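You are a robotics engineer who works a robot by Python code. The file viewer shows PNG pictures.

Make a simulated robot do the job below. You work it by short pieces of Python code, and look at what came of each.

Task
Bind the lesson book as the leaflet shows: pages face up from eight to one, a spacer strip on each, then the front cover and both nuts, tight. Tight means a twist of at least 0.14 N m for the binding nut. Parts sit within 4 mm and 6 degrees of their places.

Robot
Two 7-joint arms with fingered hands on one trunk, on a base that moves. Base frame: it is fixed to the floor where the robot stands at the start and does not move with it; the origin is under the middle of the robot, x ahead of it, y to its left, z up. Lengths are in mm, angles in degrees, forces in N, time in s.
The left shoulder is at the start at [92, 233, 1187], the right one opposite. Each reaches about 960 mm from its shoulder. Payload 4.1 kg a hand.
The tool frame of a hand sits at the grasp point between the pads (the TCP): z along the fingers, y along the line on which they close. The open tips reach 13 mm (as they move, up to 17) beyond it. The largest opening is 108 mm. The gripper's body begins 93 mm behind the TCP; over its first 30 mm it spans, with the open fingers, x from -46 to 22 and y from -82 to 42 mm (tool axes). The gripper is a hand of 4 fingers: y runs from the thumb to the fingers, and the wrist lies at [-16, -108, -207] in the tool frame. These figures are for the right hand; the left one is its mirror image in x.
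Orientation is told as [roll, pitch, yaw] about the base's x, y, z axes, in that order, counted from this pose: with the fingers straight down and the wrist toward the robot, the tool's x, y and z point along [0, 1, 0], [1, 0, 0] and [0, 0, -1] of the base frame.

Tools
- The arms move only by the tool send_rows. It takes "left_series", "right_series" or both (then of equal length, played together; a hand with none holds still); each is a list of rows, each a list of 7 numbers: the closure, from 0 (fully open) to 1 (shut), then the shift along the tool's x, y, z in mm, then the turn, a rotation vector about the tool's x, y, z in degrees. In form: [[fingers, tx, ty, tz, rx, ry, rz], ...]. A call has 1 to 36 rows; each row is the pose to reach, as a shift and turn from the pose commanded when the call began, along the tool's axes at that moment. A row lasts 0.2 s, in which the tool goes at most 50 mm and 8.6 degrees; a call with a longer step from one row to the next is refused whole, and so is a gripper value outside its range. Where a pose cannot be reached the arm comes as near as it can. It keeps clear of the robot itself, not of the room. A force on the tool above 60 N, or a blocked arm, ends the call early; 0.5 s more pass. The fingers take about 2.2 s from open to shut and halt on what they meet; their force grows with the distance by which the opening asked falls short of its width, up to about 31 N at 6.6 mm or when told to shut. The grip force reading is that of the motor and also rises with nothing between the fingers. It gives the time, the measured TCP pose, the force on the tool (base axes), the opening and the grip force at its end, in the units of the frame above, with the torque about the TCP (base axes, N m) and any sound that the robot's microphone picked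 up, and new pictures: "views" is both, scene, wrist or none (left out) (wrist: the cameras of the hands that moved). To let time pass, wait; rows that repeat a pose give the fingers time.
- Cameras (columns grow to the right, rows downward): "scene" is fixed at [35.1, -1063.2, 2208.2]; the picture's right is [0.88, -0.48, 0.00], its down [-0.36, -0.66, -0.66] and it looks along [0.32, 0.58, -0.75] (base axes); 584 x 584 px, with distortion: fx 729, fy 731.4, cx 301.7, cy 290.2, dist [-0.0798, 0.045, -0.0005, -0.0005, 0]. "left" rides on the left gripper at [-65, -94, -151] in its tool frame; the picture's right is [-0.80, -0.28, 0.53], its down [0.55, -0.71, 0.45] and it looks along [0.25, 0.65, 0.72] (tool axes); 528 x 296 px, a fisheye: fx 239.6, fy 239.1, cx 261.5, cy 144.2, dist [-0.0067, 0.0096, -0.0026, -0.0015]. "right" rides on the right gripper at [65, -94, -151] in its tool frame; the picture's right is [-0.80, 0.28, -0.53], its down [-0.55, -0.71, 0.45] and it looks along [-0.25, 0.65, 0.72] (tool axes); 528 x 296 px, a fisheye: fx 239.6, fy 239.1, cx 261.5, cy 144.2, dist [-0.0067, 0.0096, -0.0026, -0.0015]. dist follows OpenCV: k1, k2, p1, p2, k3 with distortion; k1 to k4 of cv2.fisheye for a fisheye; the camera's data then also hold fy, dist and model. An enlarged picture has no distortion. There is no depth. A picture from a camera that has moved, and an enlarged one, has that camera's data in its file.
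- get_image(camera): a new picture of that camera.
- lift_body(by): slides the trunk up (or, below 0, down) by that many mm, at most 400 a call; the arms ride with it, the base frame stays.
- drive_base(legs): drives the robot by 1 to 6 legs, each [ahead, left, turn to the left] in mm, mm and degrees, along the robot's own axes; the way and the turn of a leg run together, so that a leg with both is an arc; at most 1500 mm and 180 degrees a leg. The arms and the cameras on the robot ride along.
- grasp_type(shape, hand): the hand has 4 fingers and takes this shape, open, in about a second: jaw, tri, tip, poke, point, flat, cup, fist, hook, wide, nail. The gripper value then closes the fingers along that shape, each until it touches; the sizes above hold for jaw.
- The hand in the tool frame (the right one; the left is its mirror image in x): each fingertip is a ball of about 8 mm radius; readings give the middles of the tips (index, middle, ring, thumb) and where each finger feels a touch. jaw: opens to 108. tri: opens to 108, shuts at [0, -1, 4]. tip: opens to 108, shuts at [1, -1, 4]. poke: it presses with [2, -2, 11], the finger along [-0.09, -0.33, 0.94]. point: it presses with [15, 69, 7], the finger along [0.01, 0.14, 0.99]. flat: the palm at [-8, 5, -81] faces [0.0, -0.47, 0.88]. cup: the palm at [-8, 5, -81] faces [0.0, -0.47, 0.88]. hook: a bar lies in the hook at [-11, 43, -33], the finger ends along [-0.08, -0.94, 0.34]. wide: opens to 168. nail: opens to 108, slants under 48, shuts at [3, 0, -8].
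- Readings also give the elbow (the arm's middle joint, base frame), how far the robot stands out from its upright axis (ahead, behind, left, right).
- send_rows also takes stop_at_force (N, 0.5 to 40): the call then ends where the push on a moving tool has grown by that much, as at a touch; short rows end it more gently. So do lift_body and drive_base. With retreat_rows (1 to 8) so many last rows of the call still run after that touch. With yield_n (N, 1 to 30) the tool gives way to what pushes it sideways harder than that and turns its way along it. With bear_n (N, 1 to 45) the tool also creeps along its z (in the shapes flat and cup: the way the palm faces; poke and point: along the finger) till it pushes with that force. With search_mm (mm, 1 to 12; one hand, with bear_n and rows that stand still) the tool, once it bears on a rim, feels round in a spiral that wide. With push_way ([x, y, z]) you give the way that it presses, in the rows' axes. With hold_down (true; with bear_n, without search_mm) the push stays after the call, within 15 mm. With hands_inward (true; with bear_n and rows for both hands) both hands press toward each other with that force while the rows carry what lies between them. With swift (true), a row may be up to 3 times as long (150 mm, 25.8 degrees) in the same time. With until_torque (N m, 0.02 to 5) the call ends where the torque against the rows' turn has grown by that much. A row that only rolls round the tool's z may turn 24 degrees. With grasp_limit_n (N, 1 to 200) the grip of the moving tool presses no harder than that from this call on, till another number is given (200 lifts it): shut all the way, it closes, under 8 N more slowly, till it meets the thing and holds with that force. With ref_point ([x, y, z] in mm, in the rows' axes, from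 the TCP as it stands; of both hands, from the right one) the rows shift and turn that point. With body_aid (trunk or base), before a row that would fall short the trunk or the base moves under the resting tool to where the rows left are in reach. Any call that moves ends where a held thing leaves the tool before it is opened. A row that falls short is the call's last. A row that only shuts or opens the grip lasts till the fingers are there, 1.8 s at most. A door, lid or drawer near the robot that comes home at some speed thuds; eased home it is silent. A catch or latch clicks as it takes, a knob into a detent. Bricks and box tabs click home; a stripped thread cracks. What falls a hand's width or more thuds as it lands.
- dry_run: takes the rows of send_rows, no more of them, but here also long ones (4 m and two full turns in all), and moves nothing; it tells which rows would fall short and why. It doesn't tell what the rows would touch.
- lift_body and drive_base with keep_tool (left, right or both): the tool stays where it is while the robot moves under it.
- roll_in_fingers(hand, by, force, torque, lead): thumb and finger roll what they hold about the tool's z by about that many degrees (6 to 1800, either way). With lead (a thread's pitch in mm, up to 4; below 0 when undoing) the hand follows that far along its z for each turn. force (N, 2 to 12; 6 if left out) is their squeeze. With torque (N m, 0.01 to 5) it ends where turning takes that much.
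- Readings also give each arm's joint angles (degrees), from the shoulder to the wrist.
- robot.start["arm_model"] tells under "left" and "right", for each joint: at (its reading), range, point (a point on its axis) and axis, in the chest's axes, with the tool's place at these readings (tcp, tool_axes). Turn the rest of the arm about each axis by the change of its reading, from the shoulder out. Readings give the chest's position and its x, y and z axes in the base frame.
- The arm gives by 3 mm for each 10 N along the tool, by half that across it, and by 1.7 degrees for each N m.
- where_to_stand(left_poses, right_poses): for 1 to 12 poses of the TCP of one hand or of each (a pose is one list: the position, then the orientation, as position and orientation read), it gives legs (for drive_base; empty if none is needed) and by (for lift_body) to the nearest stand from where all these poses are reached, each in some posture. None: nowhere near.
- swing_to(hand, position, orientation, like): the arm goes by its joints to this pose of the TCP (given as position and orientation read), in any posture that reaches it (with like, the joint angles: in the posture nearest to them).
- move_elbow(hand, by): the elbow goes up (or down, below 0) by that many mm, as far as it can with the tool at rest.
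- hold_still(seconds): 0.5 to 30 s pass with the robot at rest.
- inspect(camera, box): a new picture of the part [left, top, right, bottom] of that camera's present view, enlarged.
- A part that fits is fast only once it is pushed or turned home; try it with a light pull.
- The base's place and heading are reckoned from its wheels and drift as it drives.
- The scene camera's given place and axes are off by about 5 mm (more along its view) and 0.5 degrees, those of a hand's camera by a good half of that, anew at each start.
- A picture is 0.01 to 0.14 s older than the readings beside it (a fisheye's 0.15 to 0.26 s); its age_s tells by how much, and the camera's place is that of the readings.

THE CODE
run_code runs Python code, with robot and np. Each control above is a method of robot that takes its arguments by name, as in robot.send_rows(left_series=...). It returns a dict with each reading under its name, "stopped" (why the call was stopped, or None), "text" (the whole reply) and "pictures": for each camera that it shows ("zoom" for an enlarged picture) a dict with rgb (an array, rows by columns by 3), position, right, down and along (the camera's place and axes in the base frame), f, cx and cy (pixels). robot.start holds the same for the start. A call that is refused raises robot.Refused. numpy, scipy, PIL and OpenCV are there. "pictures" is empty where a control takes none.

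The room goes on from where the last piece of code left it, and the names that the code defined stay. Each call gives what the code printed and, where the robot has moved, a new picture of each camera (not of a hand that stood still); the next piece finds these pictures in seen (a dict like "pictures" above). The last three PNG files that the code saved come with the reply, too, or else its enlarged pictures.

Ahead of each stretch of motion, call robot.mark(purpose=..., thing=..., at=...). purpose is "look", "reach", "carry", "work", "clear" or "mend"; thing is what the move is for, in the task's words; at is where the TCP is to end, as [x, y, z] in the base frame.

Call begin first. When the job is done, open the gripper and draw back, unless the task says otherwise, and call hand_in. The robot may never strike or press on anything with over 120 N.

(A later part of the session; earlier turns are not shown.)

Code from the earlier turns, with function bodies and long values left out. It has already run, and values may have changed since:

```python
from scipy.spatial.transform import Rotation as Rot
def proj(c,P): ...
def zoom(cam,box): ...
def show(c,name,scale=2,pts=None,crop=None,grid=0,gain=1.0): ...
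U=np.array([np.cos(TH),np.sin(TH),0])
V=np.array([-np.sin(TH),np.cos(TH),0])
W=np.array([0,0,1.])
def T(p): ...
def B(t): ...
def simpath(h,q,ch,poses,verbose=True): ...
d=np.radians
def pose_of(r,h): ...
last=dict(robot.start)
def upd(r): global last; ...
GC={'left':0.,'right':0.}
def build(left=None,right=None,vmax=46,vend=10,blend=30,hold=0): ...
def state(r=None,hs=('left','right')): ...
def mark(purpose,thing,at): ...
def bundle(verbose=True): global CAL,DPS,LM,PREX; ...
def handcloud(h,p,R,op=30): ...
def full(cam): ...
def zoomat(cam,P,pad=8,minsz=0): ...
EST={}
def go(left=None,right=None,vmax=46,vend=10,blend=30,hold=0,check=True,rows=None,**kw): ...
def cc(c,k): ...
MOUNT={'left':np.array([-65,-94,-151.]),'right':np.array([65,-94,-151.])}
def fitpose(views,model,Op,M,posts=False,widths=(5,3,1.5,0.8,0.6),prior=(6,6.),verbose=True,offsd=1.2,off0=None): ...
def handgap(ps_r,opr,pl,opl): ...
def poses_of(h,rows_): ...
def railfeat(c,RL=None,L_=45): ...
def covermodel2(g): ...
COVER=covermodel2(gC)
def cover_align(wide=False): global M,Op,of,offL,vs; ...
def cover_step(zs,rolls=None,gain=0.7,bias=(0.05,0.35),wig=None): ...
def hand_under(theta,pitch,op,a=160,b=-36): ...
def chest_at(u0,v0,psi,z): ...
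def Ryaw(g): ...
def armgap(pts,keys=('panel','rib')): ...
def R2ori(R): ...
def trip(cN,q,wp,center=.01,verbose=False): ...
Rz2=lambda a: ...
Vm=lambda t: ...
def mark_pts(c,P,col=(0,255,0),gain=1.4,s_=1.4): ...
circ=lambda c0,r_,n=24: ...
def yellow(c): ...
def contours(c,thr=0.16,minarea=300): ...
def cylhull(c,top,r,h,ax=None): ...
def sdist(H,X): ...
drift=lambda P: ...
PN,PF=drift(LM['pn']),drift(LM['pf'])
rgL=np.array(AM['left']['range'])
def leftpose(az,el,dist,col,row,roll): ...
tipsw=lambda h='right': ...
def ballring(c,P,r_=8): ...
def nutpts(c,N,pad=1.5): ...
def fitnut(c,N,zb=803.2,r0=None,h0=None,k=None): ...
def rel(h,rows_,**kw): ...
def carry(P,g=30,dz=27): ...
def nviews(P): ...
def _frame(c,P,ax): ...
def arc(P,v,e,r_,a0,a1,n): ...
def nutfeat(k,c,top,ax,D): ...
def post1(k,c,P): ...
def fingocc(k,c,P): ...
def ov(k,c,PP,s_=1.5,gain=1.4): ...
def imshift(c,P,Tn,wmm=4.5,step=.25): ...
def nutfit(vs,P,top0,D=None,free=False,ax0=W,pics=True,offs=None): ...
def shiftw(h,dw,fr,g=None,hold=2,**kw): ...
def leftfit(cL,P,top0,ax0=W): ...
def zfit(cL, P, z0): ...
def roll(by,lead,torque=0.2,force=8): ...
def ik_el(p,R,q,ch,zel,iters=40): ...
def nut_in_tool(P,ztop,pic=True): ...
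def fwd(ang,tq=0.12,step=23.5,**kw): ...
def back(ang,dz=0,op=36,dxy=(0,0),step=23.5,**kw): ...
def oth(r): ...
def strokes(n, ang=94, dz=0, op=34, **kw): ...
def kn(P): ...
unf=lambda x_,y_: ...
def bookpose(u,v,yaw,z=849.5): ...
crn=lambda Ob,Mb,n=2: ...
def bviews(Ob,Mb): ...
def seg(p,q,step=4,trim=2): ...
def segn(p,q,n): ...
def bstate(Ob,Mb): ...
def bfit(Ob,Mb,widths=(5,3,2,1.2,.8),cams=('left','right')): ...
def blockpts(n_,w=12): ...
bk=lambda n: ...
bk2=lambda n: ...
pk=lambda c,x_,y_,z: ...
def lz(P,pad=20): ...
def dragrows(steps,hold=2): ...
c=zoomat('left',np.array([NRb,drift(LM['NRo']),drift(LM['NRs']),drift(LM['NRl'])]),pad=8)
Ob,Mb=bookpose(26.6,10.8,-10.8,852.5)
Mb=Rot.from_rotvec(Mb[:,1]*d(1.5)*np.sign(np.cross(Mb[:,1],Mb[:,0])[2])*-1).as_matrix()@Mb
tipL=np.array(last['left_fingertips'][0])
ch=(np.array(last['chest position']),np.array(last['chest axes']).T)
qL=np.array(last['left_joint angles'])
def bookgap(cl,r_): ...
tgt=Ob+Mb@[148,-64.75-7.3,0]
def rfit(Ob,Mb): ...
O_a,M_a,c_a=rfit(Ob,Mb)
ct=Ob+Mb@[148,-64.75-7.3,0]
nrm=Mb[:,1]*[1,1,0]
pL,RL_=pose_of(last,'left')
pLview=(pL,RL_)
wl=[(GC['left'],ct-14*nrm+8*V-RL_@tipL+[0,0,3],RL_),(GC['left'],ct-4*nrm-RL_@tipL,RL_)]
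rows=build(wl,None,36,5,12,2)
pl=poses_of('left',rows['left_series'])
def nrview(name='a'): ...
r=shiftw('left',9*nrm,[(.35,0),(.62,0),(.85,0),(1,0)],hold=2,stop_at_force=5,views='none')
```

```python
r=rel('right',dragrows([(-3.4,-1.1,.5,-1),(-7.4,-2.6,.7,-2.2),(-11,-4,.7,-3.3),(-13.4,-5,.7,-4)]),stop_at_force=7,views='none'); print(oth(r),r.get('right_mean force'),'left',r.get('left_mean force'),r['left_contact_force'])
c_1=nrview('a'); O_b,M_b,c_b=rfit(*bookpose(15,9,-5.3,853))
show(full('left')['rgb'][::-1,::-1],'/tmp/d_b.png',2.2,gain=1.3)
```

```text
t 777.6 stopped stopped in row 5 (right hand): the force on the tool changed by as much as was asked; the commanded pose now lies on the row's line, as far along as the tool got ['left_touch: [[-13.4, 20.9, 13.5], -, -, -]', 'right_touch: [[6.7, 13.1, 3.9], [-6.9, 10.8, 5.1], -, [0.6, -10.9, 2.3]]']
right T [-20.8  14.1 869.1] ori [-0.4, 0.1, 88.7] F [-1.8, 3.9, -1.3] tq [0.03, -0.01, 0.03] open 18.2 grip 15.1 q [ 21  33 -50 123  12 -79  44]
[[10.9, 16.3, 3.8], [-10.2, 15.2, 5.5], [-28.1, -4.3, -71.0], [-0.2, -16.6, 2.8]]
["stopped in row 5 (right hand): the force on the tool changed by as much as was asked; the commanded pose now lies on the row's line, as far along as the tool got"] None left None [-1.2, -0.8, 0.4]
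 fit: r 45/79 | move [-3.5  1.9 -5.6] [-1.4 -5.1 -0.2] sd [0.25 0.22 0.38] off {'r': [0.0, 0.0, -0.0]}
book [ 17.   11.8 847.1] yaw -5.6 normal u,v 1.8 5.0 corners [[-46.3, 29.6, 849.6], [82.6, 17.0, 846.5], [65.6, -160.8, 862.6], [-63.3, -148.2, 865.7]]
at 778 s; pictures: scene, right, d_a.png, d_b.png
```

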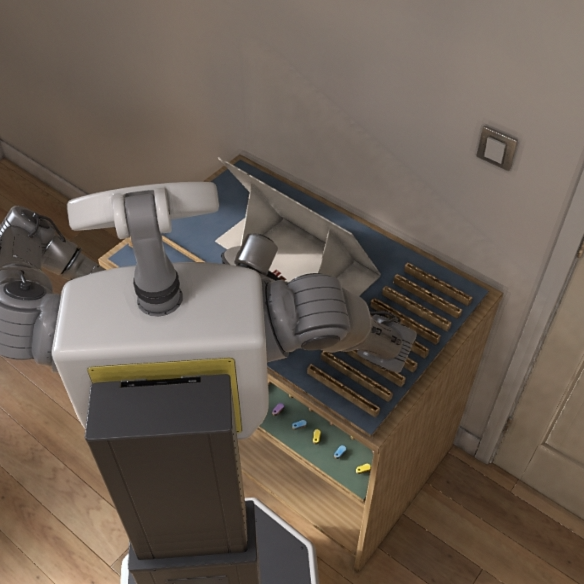

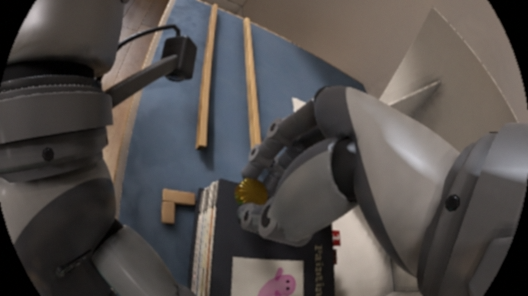

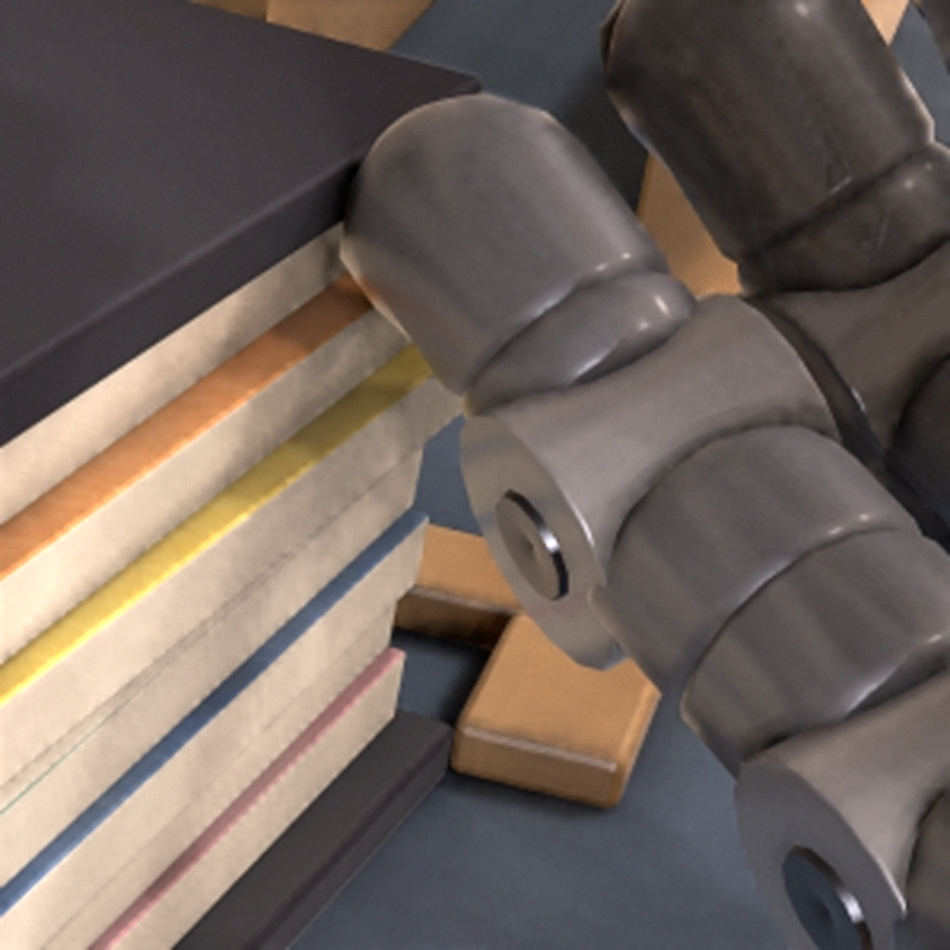

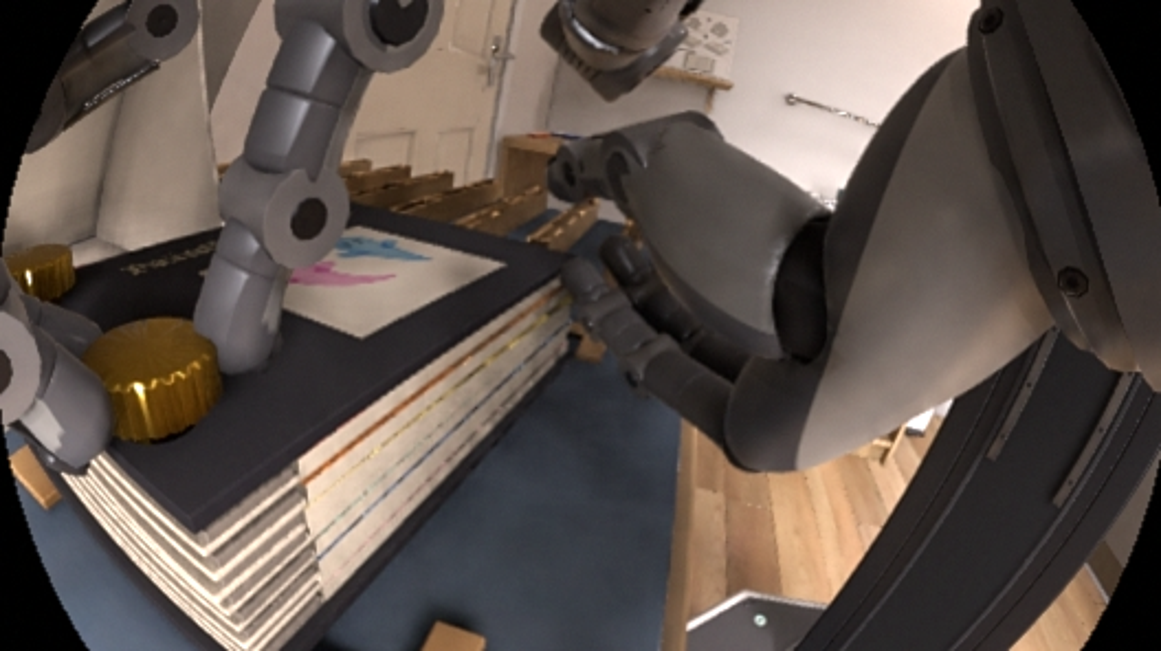

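```python
c=zoomat('left',np.array([B([-70,-146,804])]),pad=11); show(c['rgb'][::-1,::-1],'/tmp/d_a.png',1.8,gain=2.2)
cs2=zoomat('scene',np.array([drift(LM['FRo']),drift(LM['FRs']),drift(LM['FRl']),drift(LM['NRo'])]),pad=14); show(cs2,'/tmp/d_b.png',1.6,gain=1.5)
cr=cc(full('right'),'right'); print(proj(cr,[drift(LM['FRo']),drift(LM['NRs'])]))
c=zoom('right',[150,170,290,296]); show(c,'/tmp/d_c.png',1.6,gain=1.5)
```

```text
[[312.25 368.24]
 [166.98 379.83]]
at 778 s; pictures: d_a.png, d_b.png, d_c.png
```

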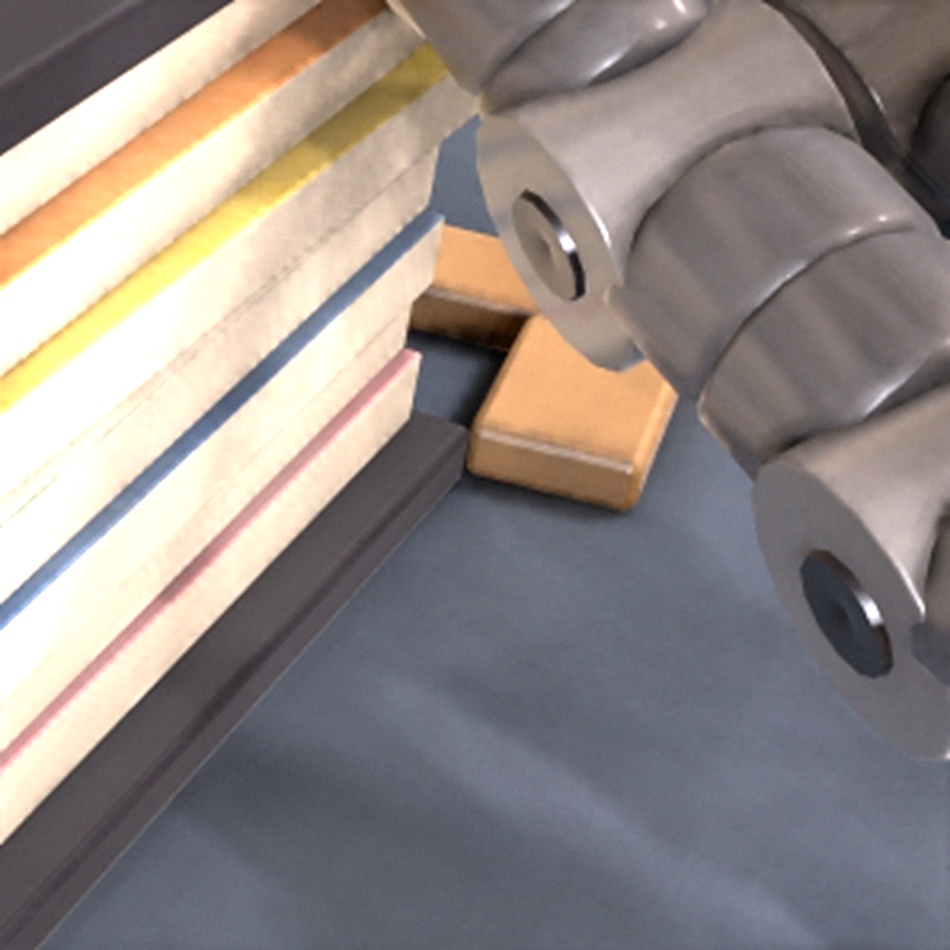

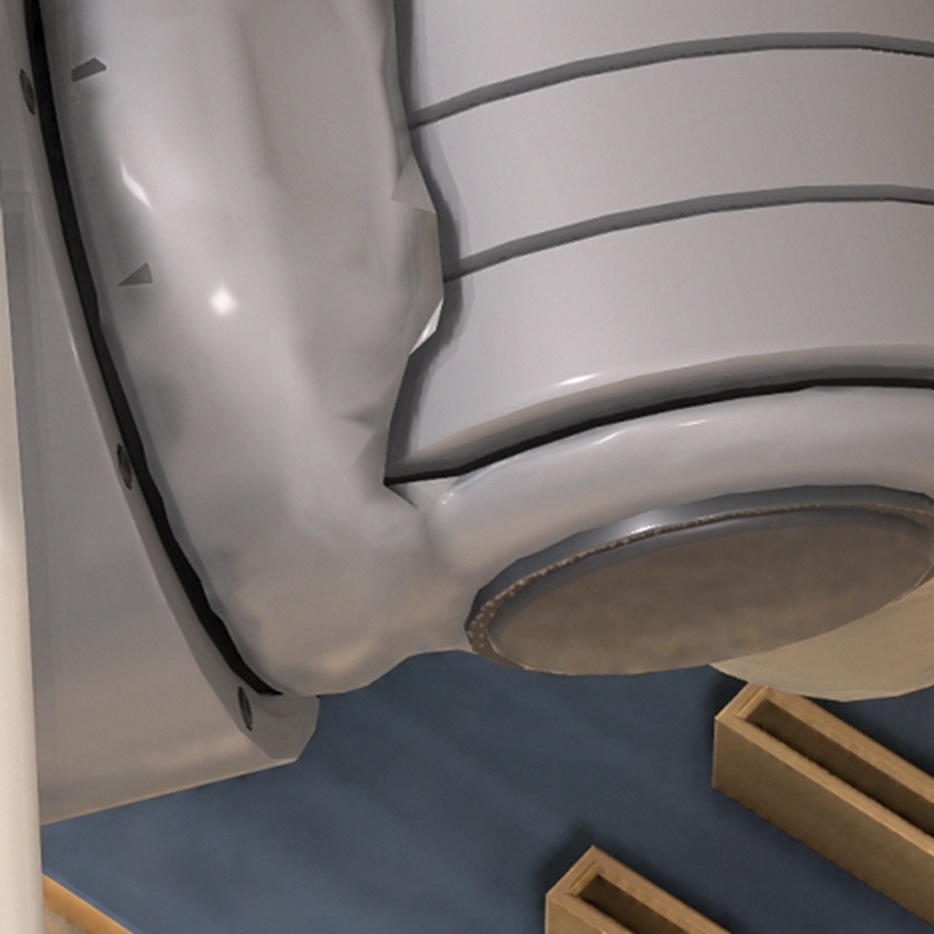

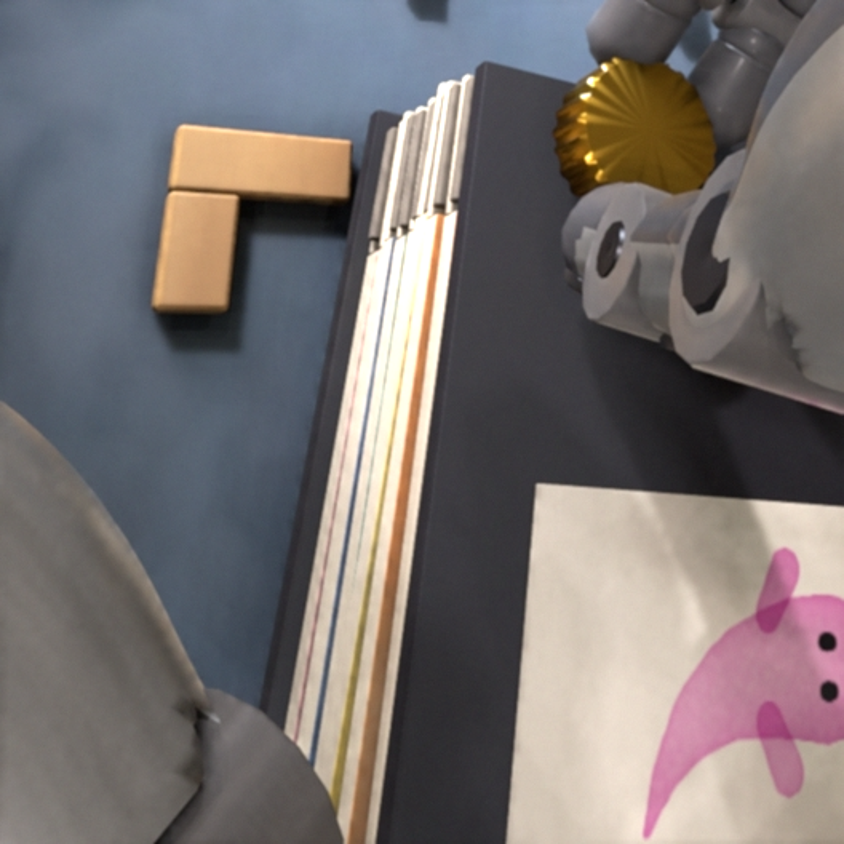

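```python
def both(lw,rw,**kw):
    RL2=pose_of(last,'left')[1]; RR2=pose_of(last,'right')[1]
    Ls=[[GC['left'],*map(float,RL2.T@(du*U+dv*V+dz*W)),0,0,0] for du,dv,dz in lw]; Rs=[[1,*map(float,RR2.T@(du*U+dv*V+dz*W)),0,0,a_] for du,dv,dz,a_ in rw]
    r=upd(robot.send_rows(left_series=Ls,right_series=Rs,views='none',**kw)); EST.clear(); print(r['time_s'],r['stopped'],oth(r)); state(r)
    for h in('left','right'):
        F=np.array(r.get(h+'_mean force',r[h+'_contact_force'])); print(h,'F in T',np.round([F@U,F@V,F[2]],1),r.get(h+'_touch'))
    return r
r=both([(0,0,0),(1.5,0,0),(3,0,0),(4.2,0,0),(5.2,0,0),(5.2,0,0),(5.2,0,0)],[(0,2,0,0)]*7,stop_at_force=9)
c=zoomat('left',np.array([B([-70,-146,804])]),pad=11); show(c['rgb'][::-1,::-1],'/tmp/d_a.png',1.8,gain=2.2)
```

```text
779.3 stopped in row 6 (left hand): the force on the tool changed by as much as was asked; the commanded pose now lies on the row's line, as far along as the tool got ["stopped in row 6 (left hand): the force on the tool changed by as much as was asked; the commanded pose now lies on the row's line, as far along as the tool got"]
left T [ -68.3 -118.7  868.2] ori [90.3, 57.5, -112.1] F [-2.9, -1.1, 0.8] tq [-0.05, 0.09, -0.02] open 22.0 grip 0.1 q [  68   28 -116  104   28    8 -118]
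right T [-21.   15.7 869.5] ori [-0.4, 0.2, 88.7] F [-0.5, 1.1, -2.5] tq [-0.03, 0.01, -0.02] open 18.5 grip 15.0 q [ 21  32 -50 123  12 -79  44]
left F in T [-3.1  0.2  0.8] [[-12.8, 18.7, 13.3], None, None, None]
right F in T [-0.   1.2 -2.5] [[7.6, 12.1, 3.7], [-7.3, 9.9, 3.6], None, [0.6, -12.3, 2.9]]
at 779 s; pictures: scene, d_a.png
```

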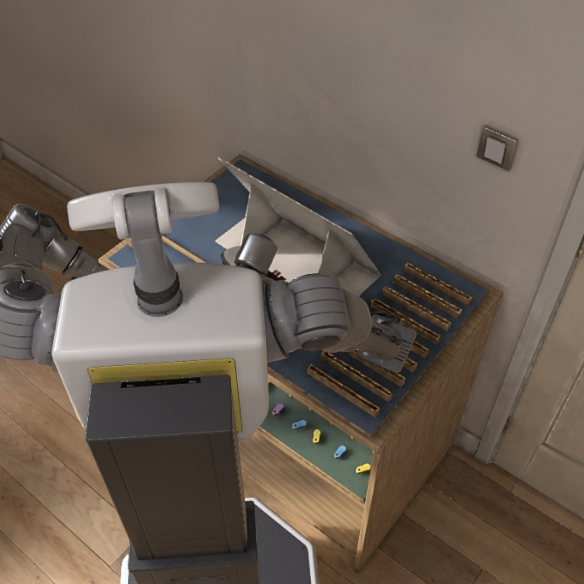

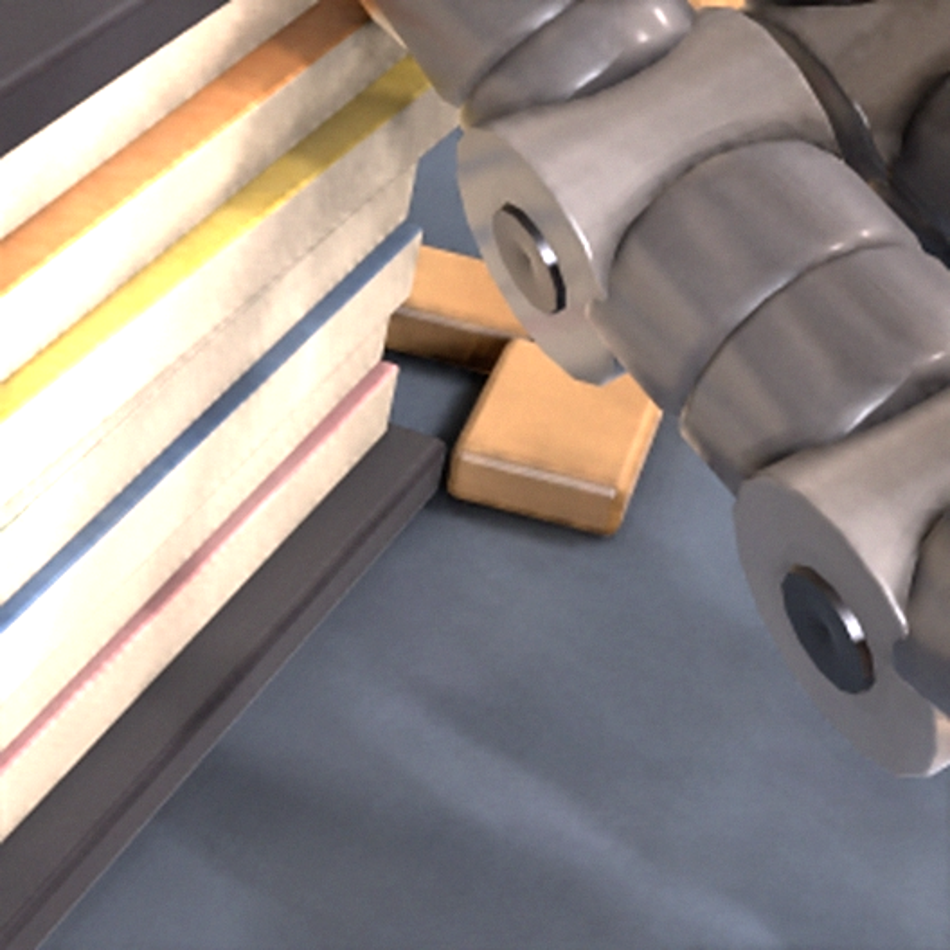

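```python
r=both([(0,0,0)]*6,[(-2,-1,.3,-.6),(-4.2,-2,.5,-1.3),(-6.3,-3,.5,-1.9),(-8,-3.9,.5,-2.4),(-8,-3.9,.5,-2.4),(-8,-3.9,.5,-2.4)],stop_at_force=8)
c=zoomat('left',np.array([B([-70,-150,804])]),pad=11); show(c['rgb'][::-1,::-1],'/tmp/d_a.png',1.8,gain=2.2)
show(zoom('right',[150,170,290,296]),'/tmp/d_c.png',1.6,gain=1.5)
```

```text
781.0 None []
left T [ -70.2 -120.   867.1] ori [90.5, 57.4, -112.1] F [-3.3, -2.8, 0.6] tq [-0.06, 0.06, -0.05] open 23.0 grip 0.1 q [  68   28 -116  104   28    8 -118]
right T [-27.1  13.  869.2] ori [-0.3, -0.1, 91.0] F [1.4, 2.7, -1.9] tq [0.02, 0.0, -0.01] open 18.4 grip 15.1 q [ 21  33 -51 124  12 -78  43]
left F in T [-3.5 -1.2  1.2] [[-12.8, 20.6, 12.2], None, None, None]
right F in T [ 2.6  1.9 -1.7] [[7.4, 12.5, 3.9], [-6.9, 11.3, 4.3], None, [-0.1, -12.0, 2.9]]
at 781 s; pictures: scene, right, d_a.png, d_c.png
```

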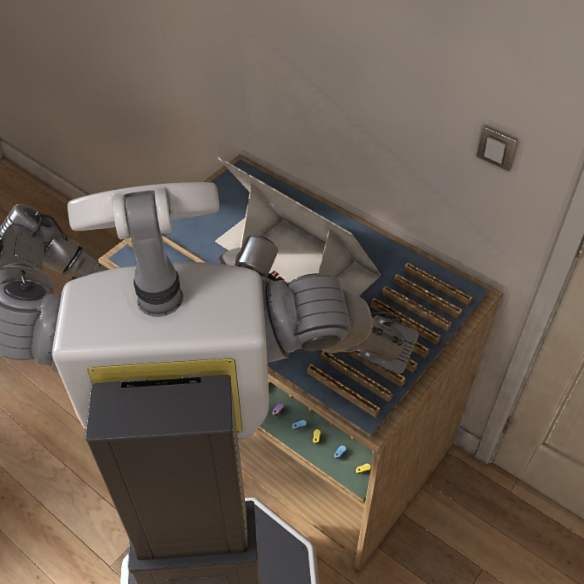

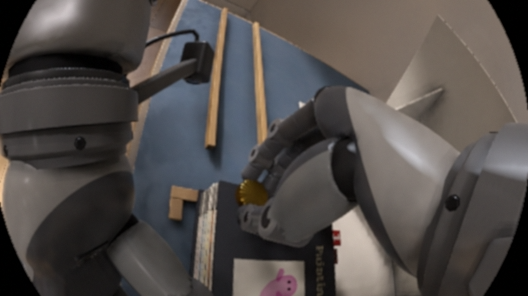

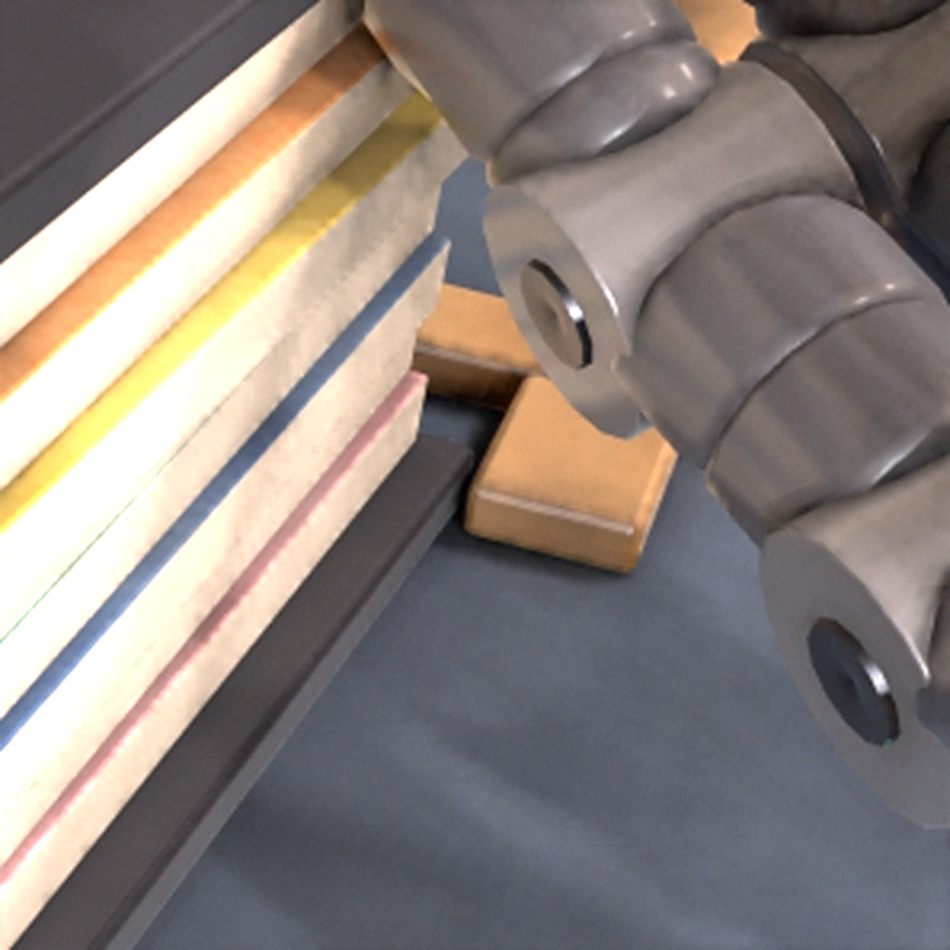

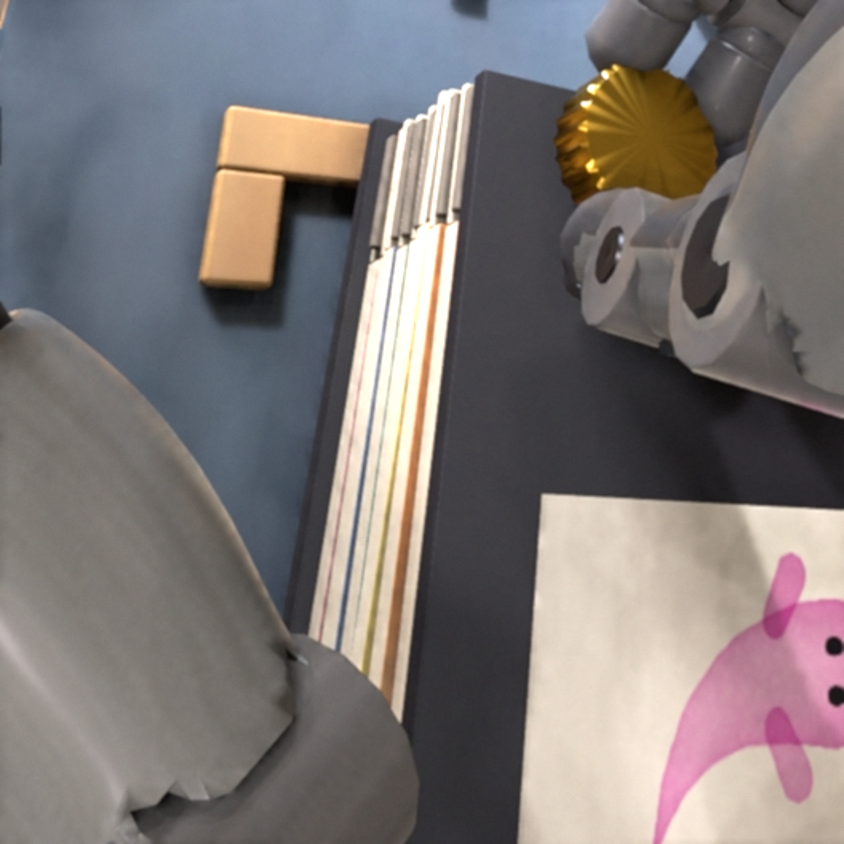

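```python
EST.clear(); pL,RL_=pose_of(last,'left')
wl=[(GC['left'],pL-14*U+5*V+2*W,pLview[1]),(GC['left'],pLview[0],pLview[1])]
rows=build(wl,None,30,8,10,2); n=len(rows['left_series']); RR2=pose_of(last,'right')[1]
fr=np.r_[np.linspace(0,1,n-2)[1:],1,1,1]
rows['right_series']=[[1,*map(float,RR2.T@(f*(-13.3*U-9.3*V)+.3*W)),0,0,-4.3*f] for f in fr]
r=go(rows=rows,views='none'); EST.clear(); F=np.array(r.get('right_mean force',r['right_contact_force'])); print(oth(r),'F',np.round([F@U,F@V,F[2]],1),r['right_touch'])
def jigviews():
    c=zoomat('left',np.array([drift(LM['NLo']),drift(LM['FLo']),drift(LM['NLs']),PN,PF]),pad=6); show(c['rgb'][::-1,::-1],'/tmp/d_a.png',2,gain=1.4)
    c2=zoomat('right',np.array([drift(LM['NLo']),drift(LM['NLl']),drift(LM['NLs']),PN]),pad=10); show(c2,'/tmp/d_b.png',1.7,gain=1.6)
    c3=zoomat('left',np.array([B([-60,-140,803]),drift(LM['NRo']),drift(LM['NRs']),B([-65,-165,852])]),pad=6); show(c3['rgb'][::-1,::-1],'/tmp/d_c.png',1.7,gain=1.7); return c,c2,c3
jv=jigviews()
```

```text
t 783.9 rows 8 stopped None ['right_touch: [[6.9, 11.7, 3.2], [-6.9, 10.5, 3.8], -, [-0.1, -12.3, 1.8]]']
left T [-153.6  -24.5  880.2] ori [90.7, 58.4, -111.4] F [1.0, 0.5, -0.2] tq [-0.02, 0.02, 0.01] open 23.5 grip 0.0 q [  68   45 -122  112   21   15 -121]
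right T [-41.5   2.6 868.7] ori [-0.5, 0.3, 95.4] F [0.9, 3.6, -3.3] tq [0.03, -0.01, 0.03] open 20.3 grip 15.2 q [ 20  35 -52 126  14 -77  40]
[] F [ 2.5  2.9 -3.6] [[6.9, 11.7, 3.2], [-6.9, 10.5, 3.8], None, [-0.1, -12.3, 1.8]]
at 784 s; pictures: scene, right, left, d_a.png, d_b.png, d_c.png
```

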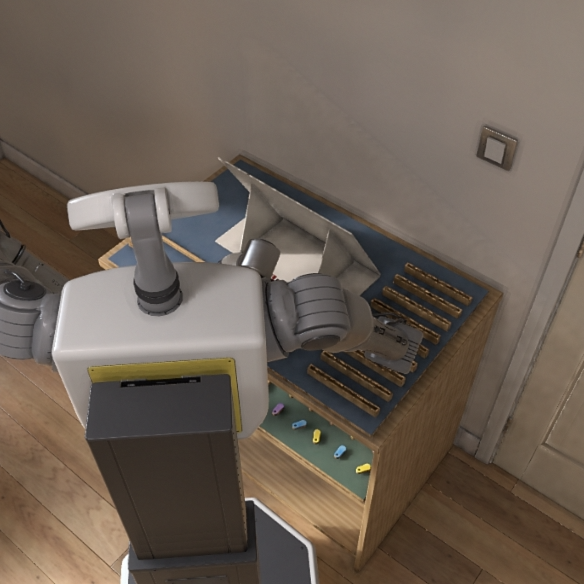

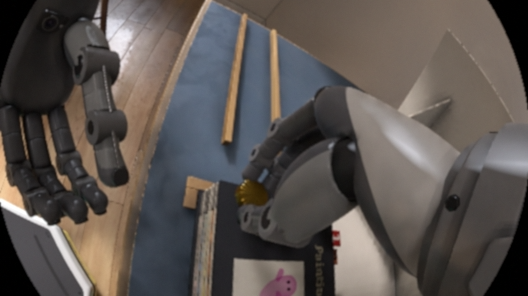

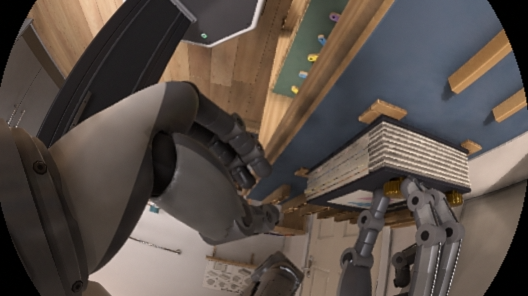

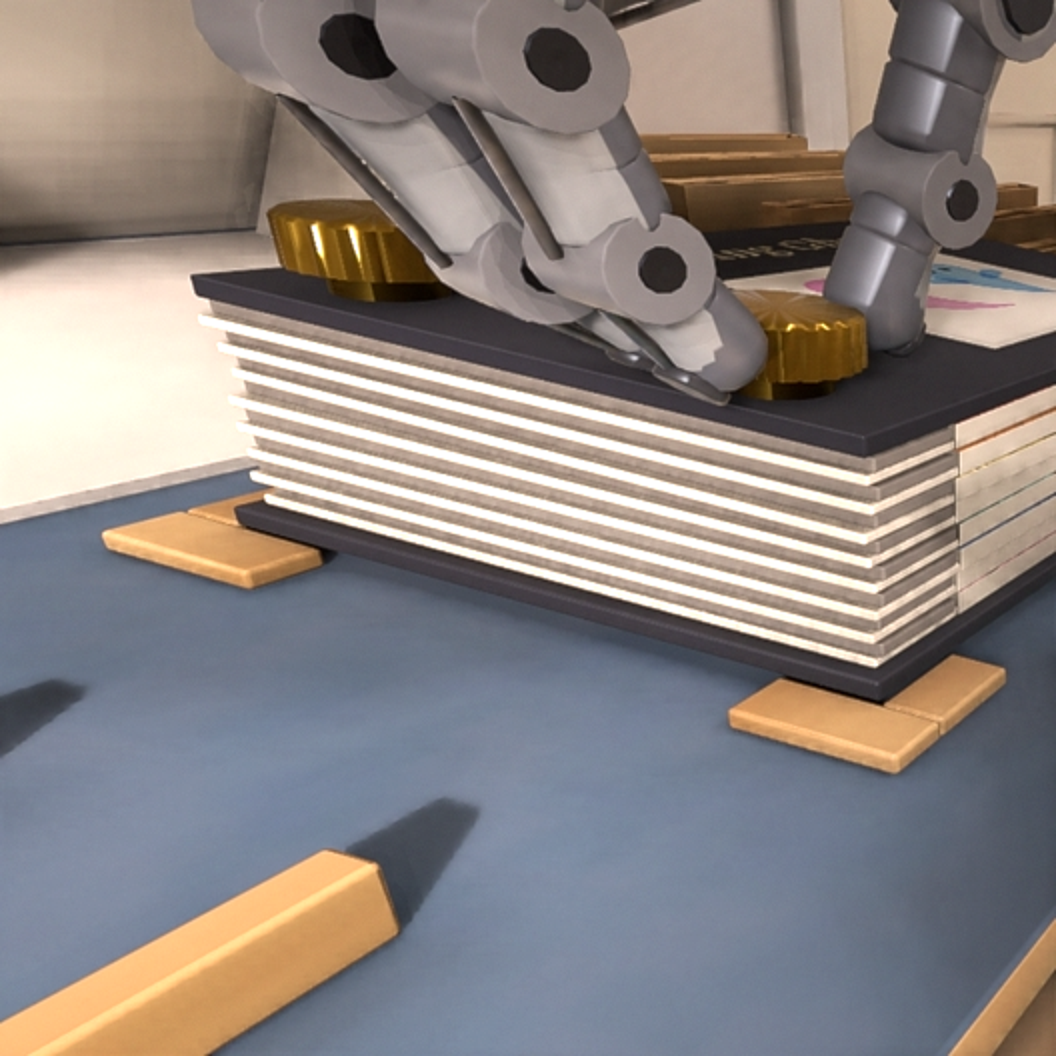

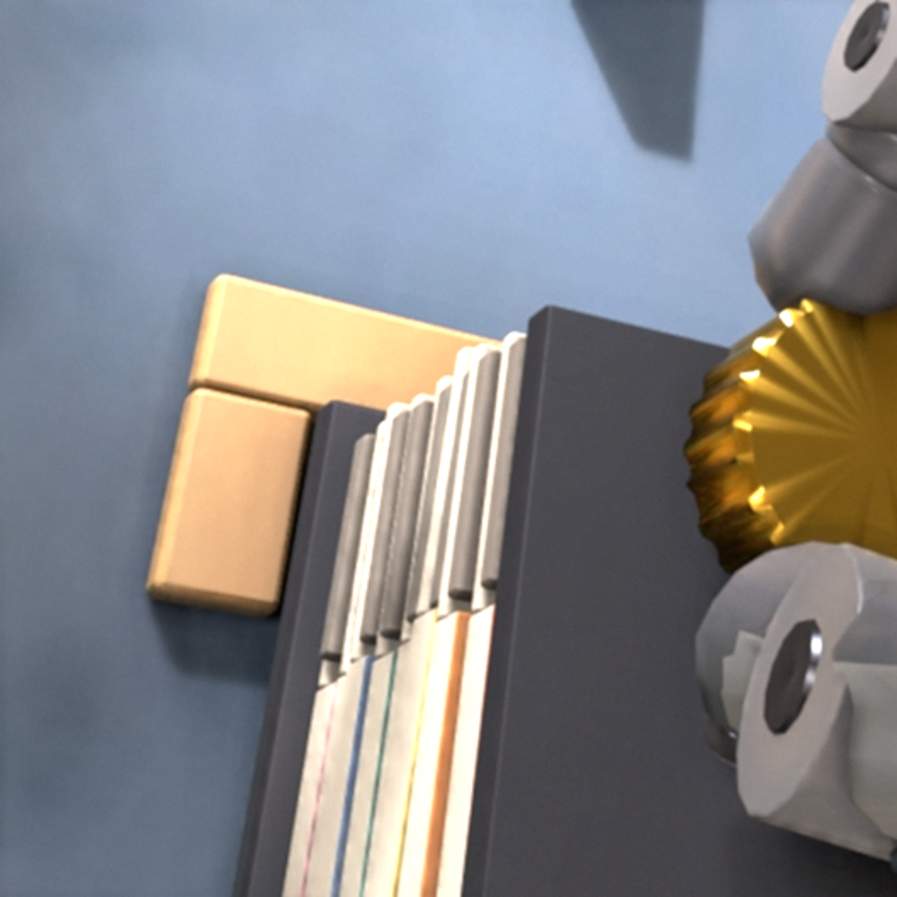

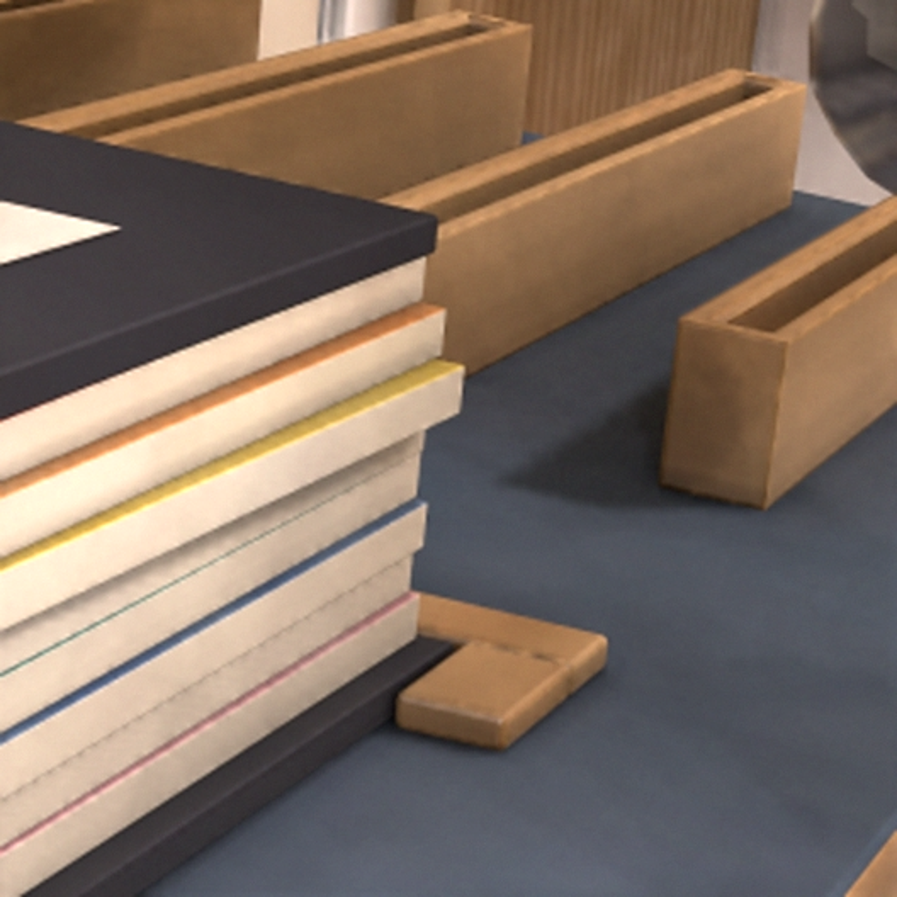

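```python
r=rel('right',dragrows([(.3,.2,-2,0),(.5,.5,-3.8,0),(.6,.8,-5,0)]),views='none'); F=np.array(r.get('right_mean force',r['right_contact_force'])); print(oth(r),'F',np.round([F@U,F@V,F[2]],1))
jv=jigviews()
```

```text
t 785.4 stopped None ['right_touch: [[7.6, 10.9, 4.9], [-6.6, 9.5, 3.6], -, [-0.3, -13.4, 3.5]]']
right T [-41.1   3.2 867.9] ori [-0.4, -0.1, 95.4] F [1.6, -0.6, 5.0] tq [0.0, 0.0, -0.01] open 18.9 grip 14.9 q [ 20  35 -52 126  14 -77  40]
[[8.8, 15.6, 2.6], [-8.5, 14.9, 3.8], [-28.1, -4.3, -71.0], [-0.4, -18.0, 2.9]]
[] F [1.4 0.2 4.9]
at 785 s; pictures: scene, d_a.png, d_b.png, d_c.png
```

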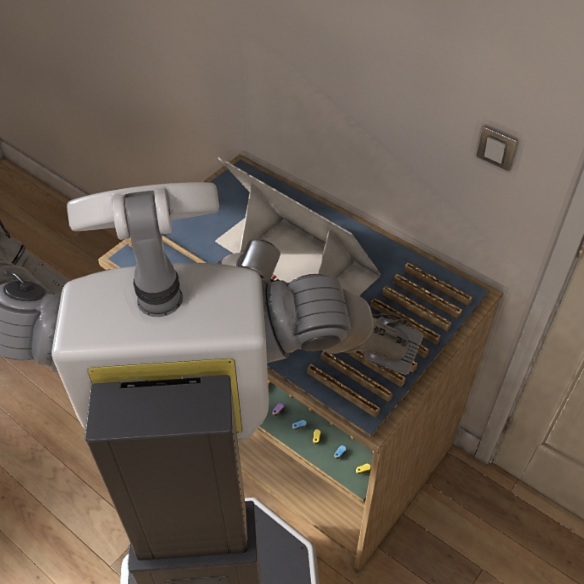

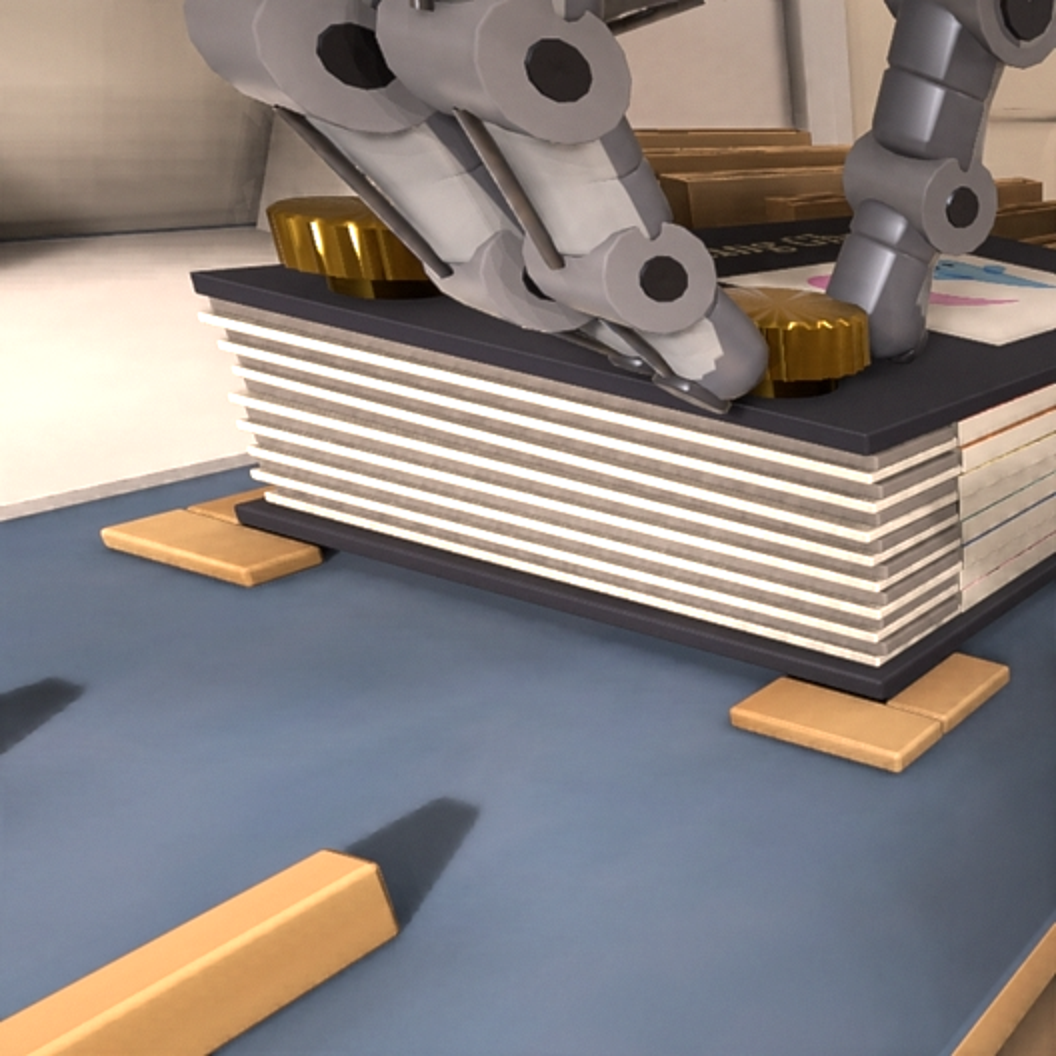

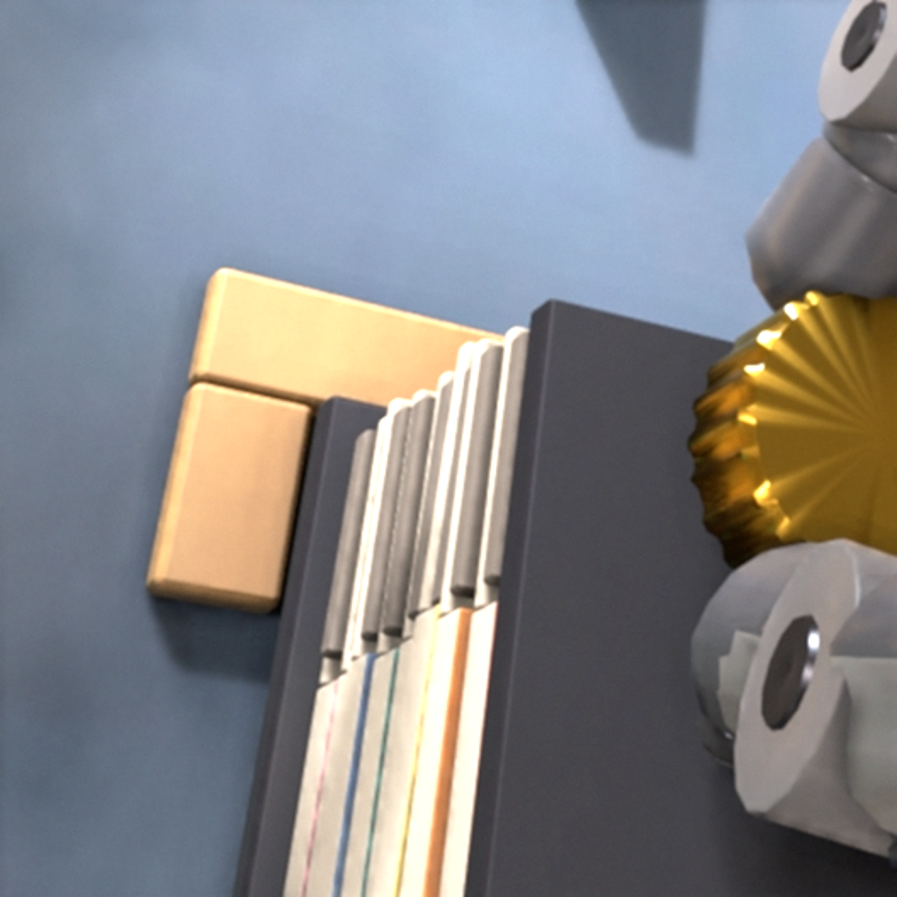

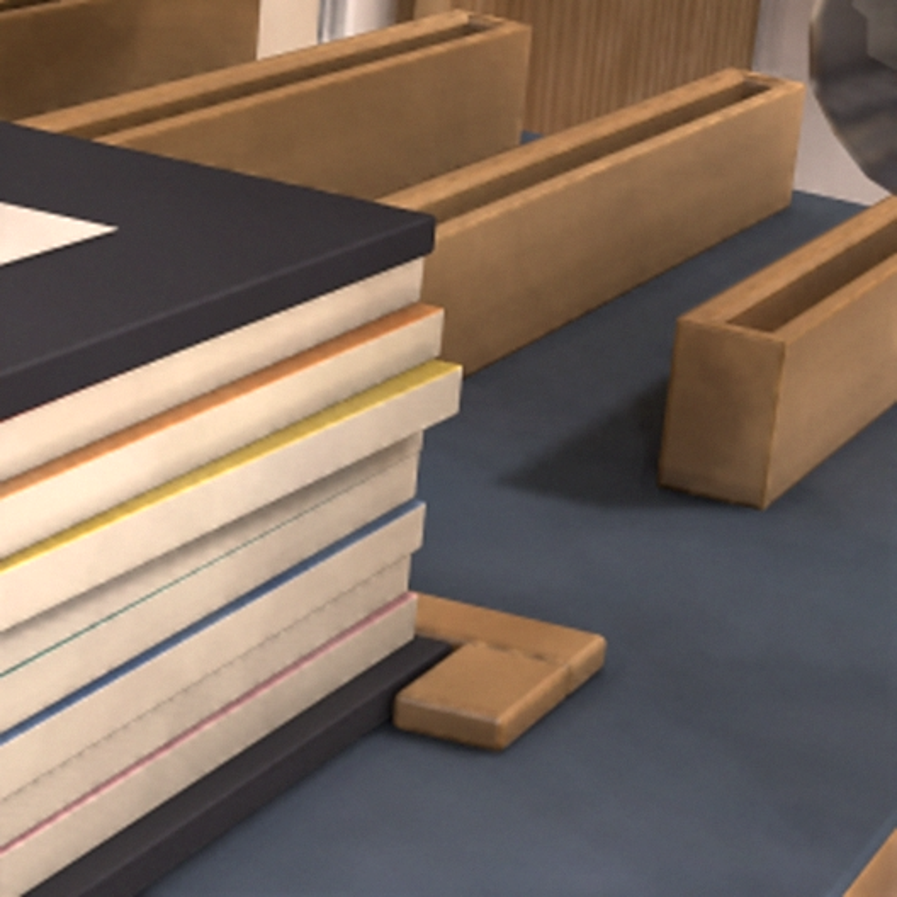

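```python
r=rel('right',dragrows([(.3,-1,1,0),(.7,-2.2,.6,0),(1,-3.3,0,0)]),views='none'); F=np.array(r.get('right_mean force',r['right_contact_force'])); print(oth(r),'F',np.round([F@U,F@V,F[2]],1))
jv=jigviews()
```

```text
t 786.9 stopped None ['right_touch: [[7.4, 12.0, 4.0], [-7.1, 10.9, 3.6], -, [0.5, -12.4, 2.5]]']
right T [-40.7   1.8 868.8] ori [-0.3, -0.2, 95.4] F [-1.2, 4.7, 4.9] tq [0.05, 0.0, -0.04] open 18.6 grip 15.0 q [ 20  35 -52 126  14 -76  40]
[[10.5, 15.8, 4.3], [-8.5, 14.9, 3.8], [-28.1, -4.3, -71.0], [0.9, -18.6, 3.3]]
[] F [0.2 5.4 4.8]
at 787 s; pictures: scene, d_a.png, d_b.png, d_c.png
```

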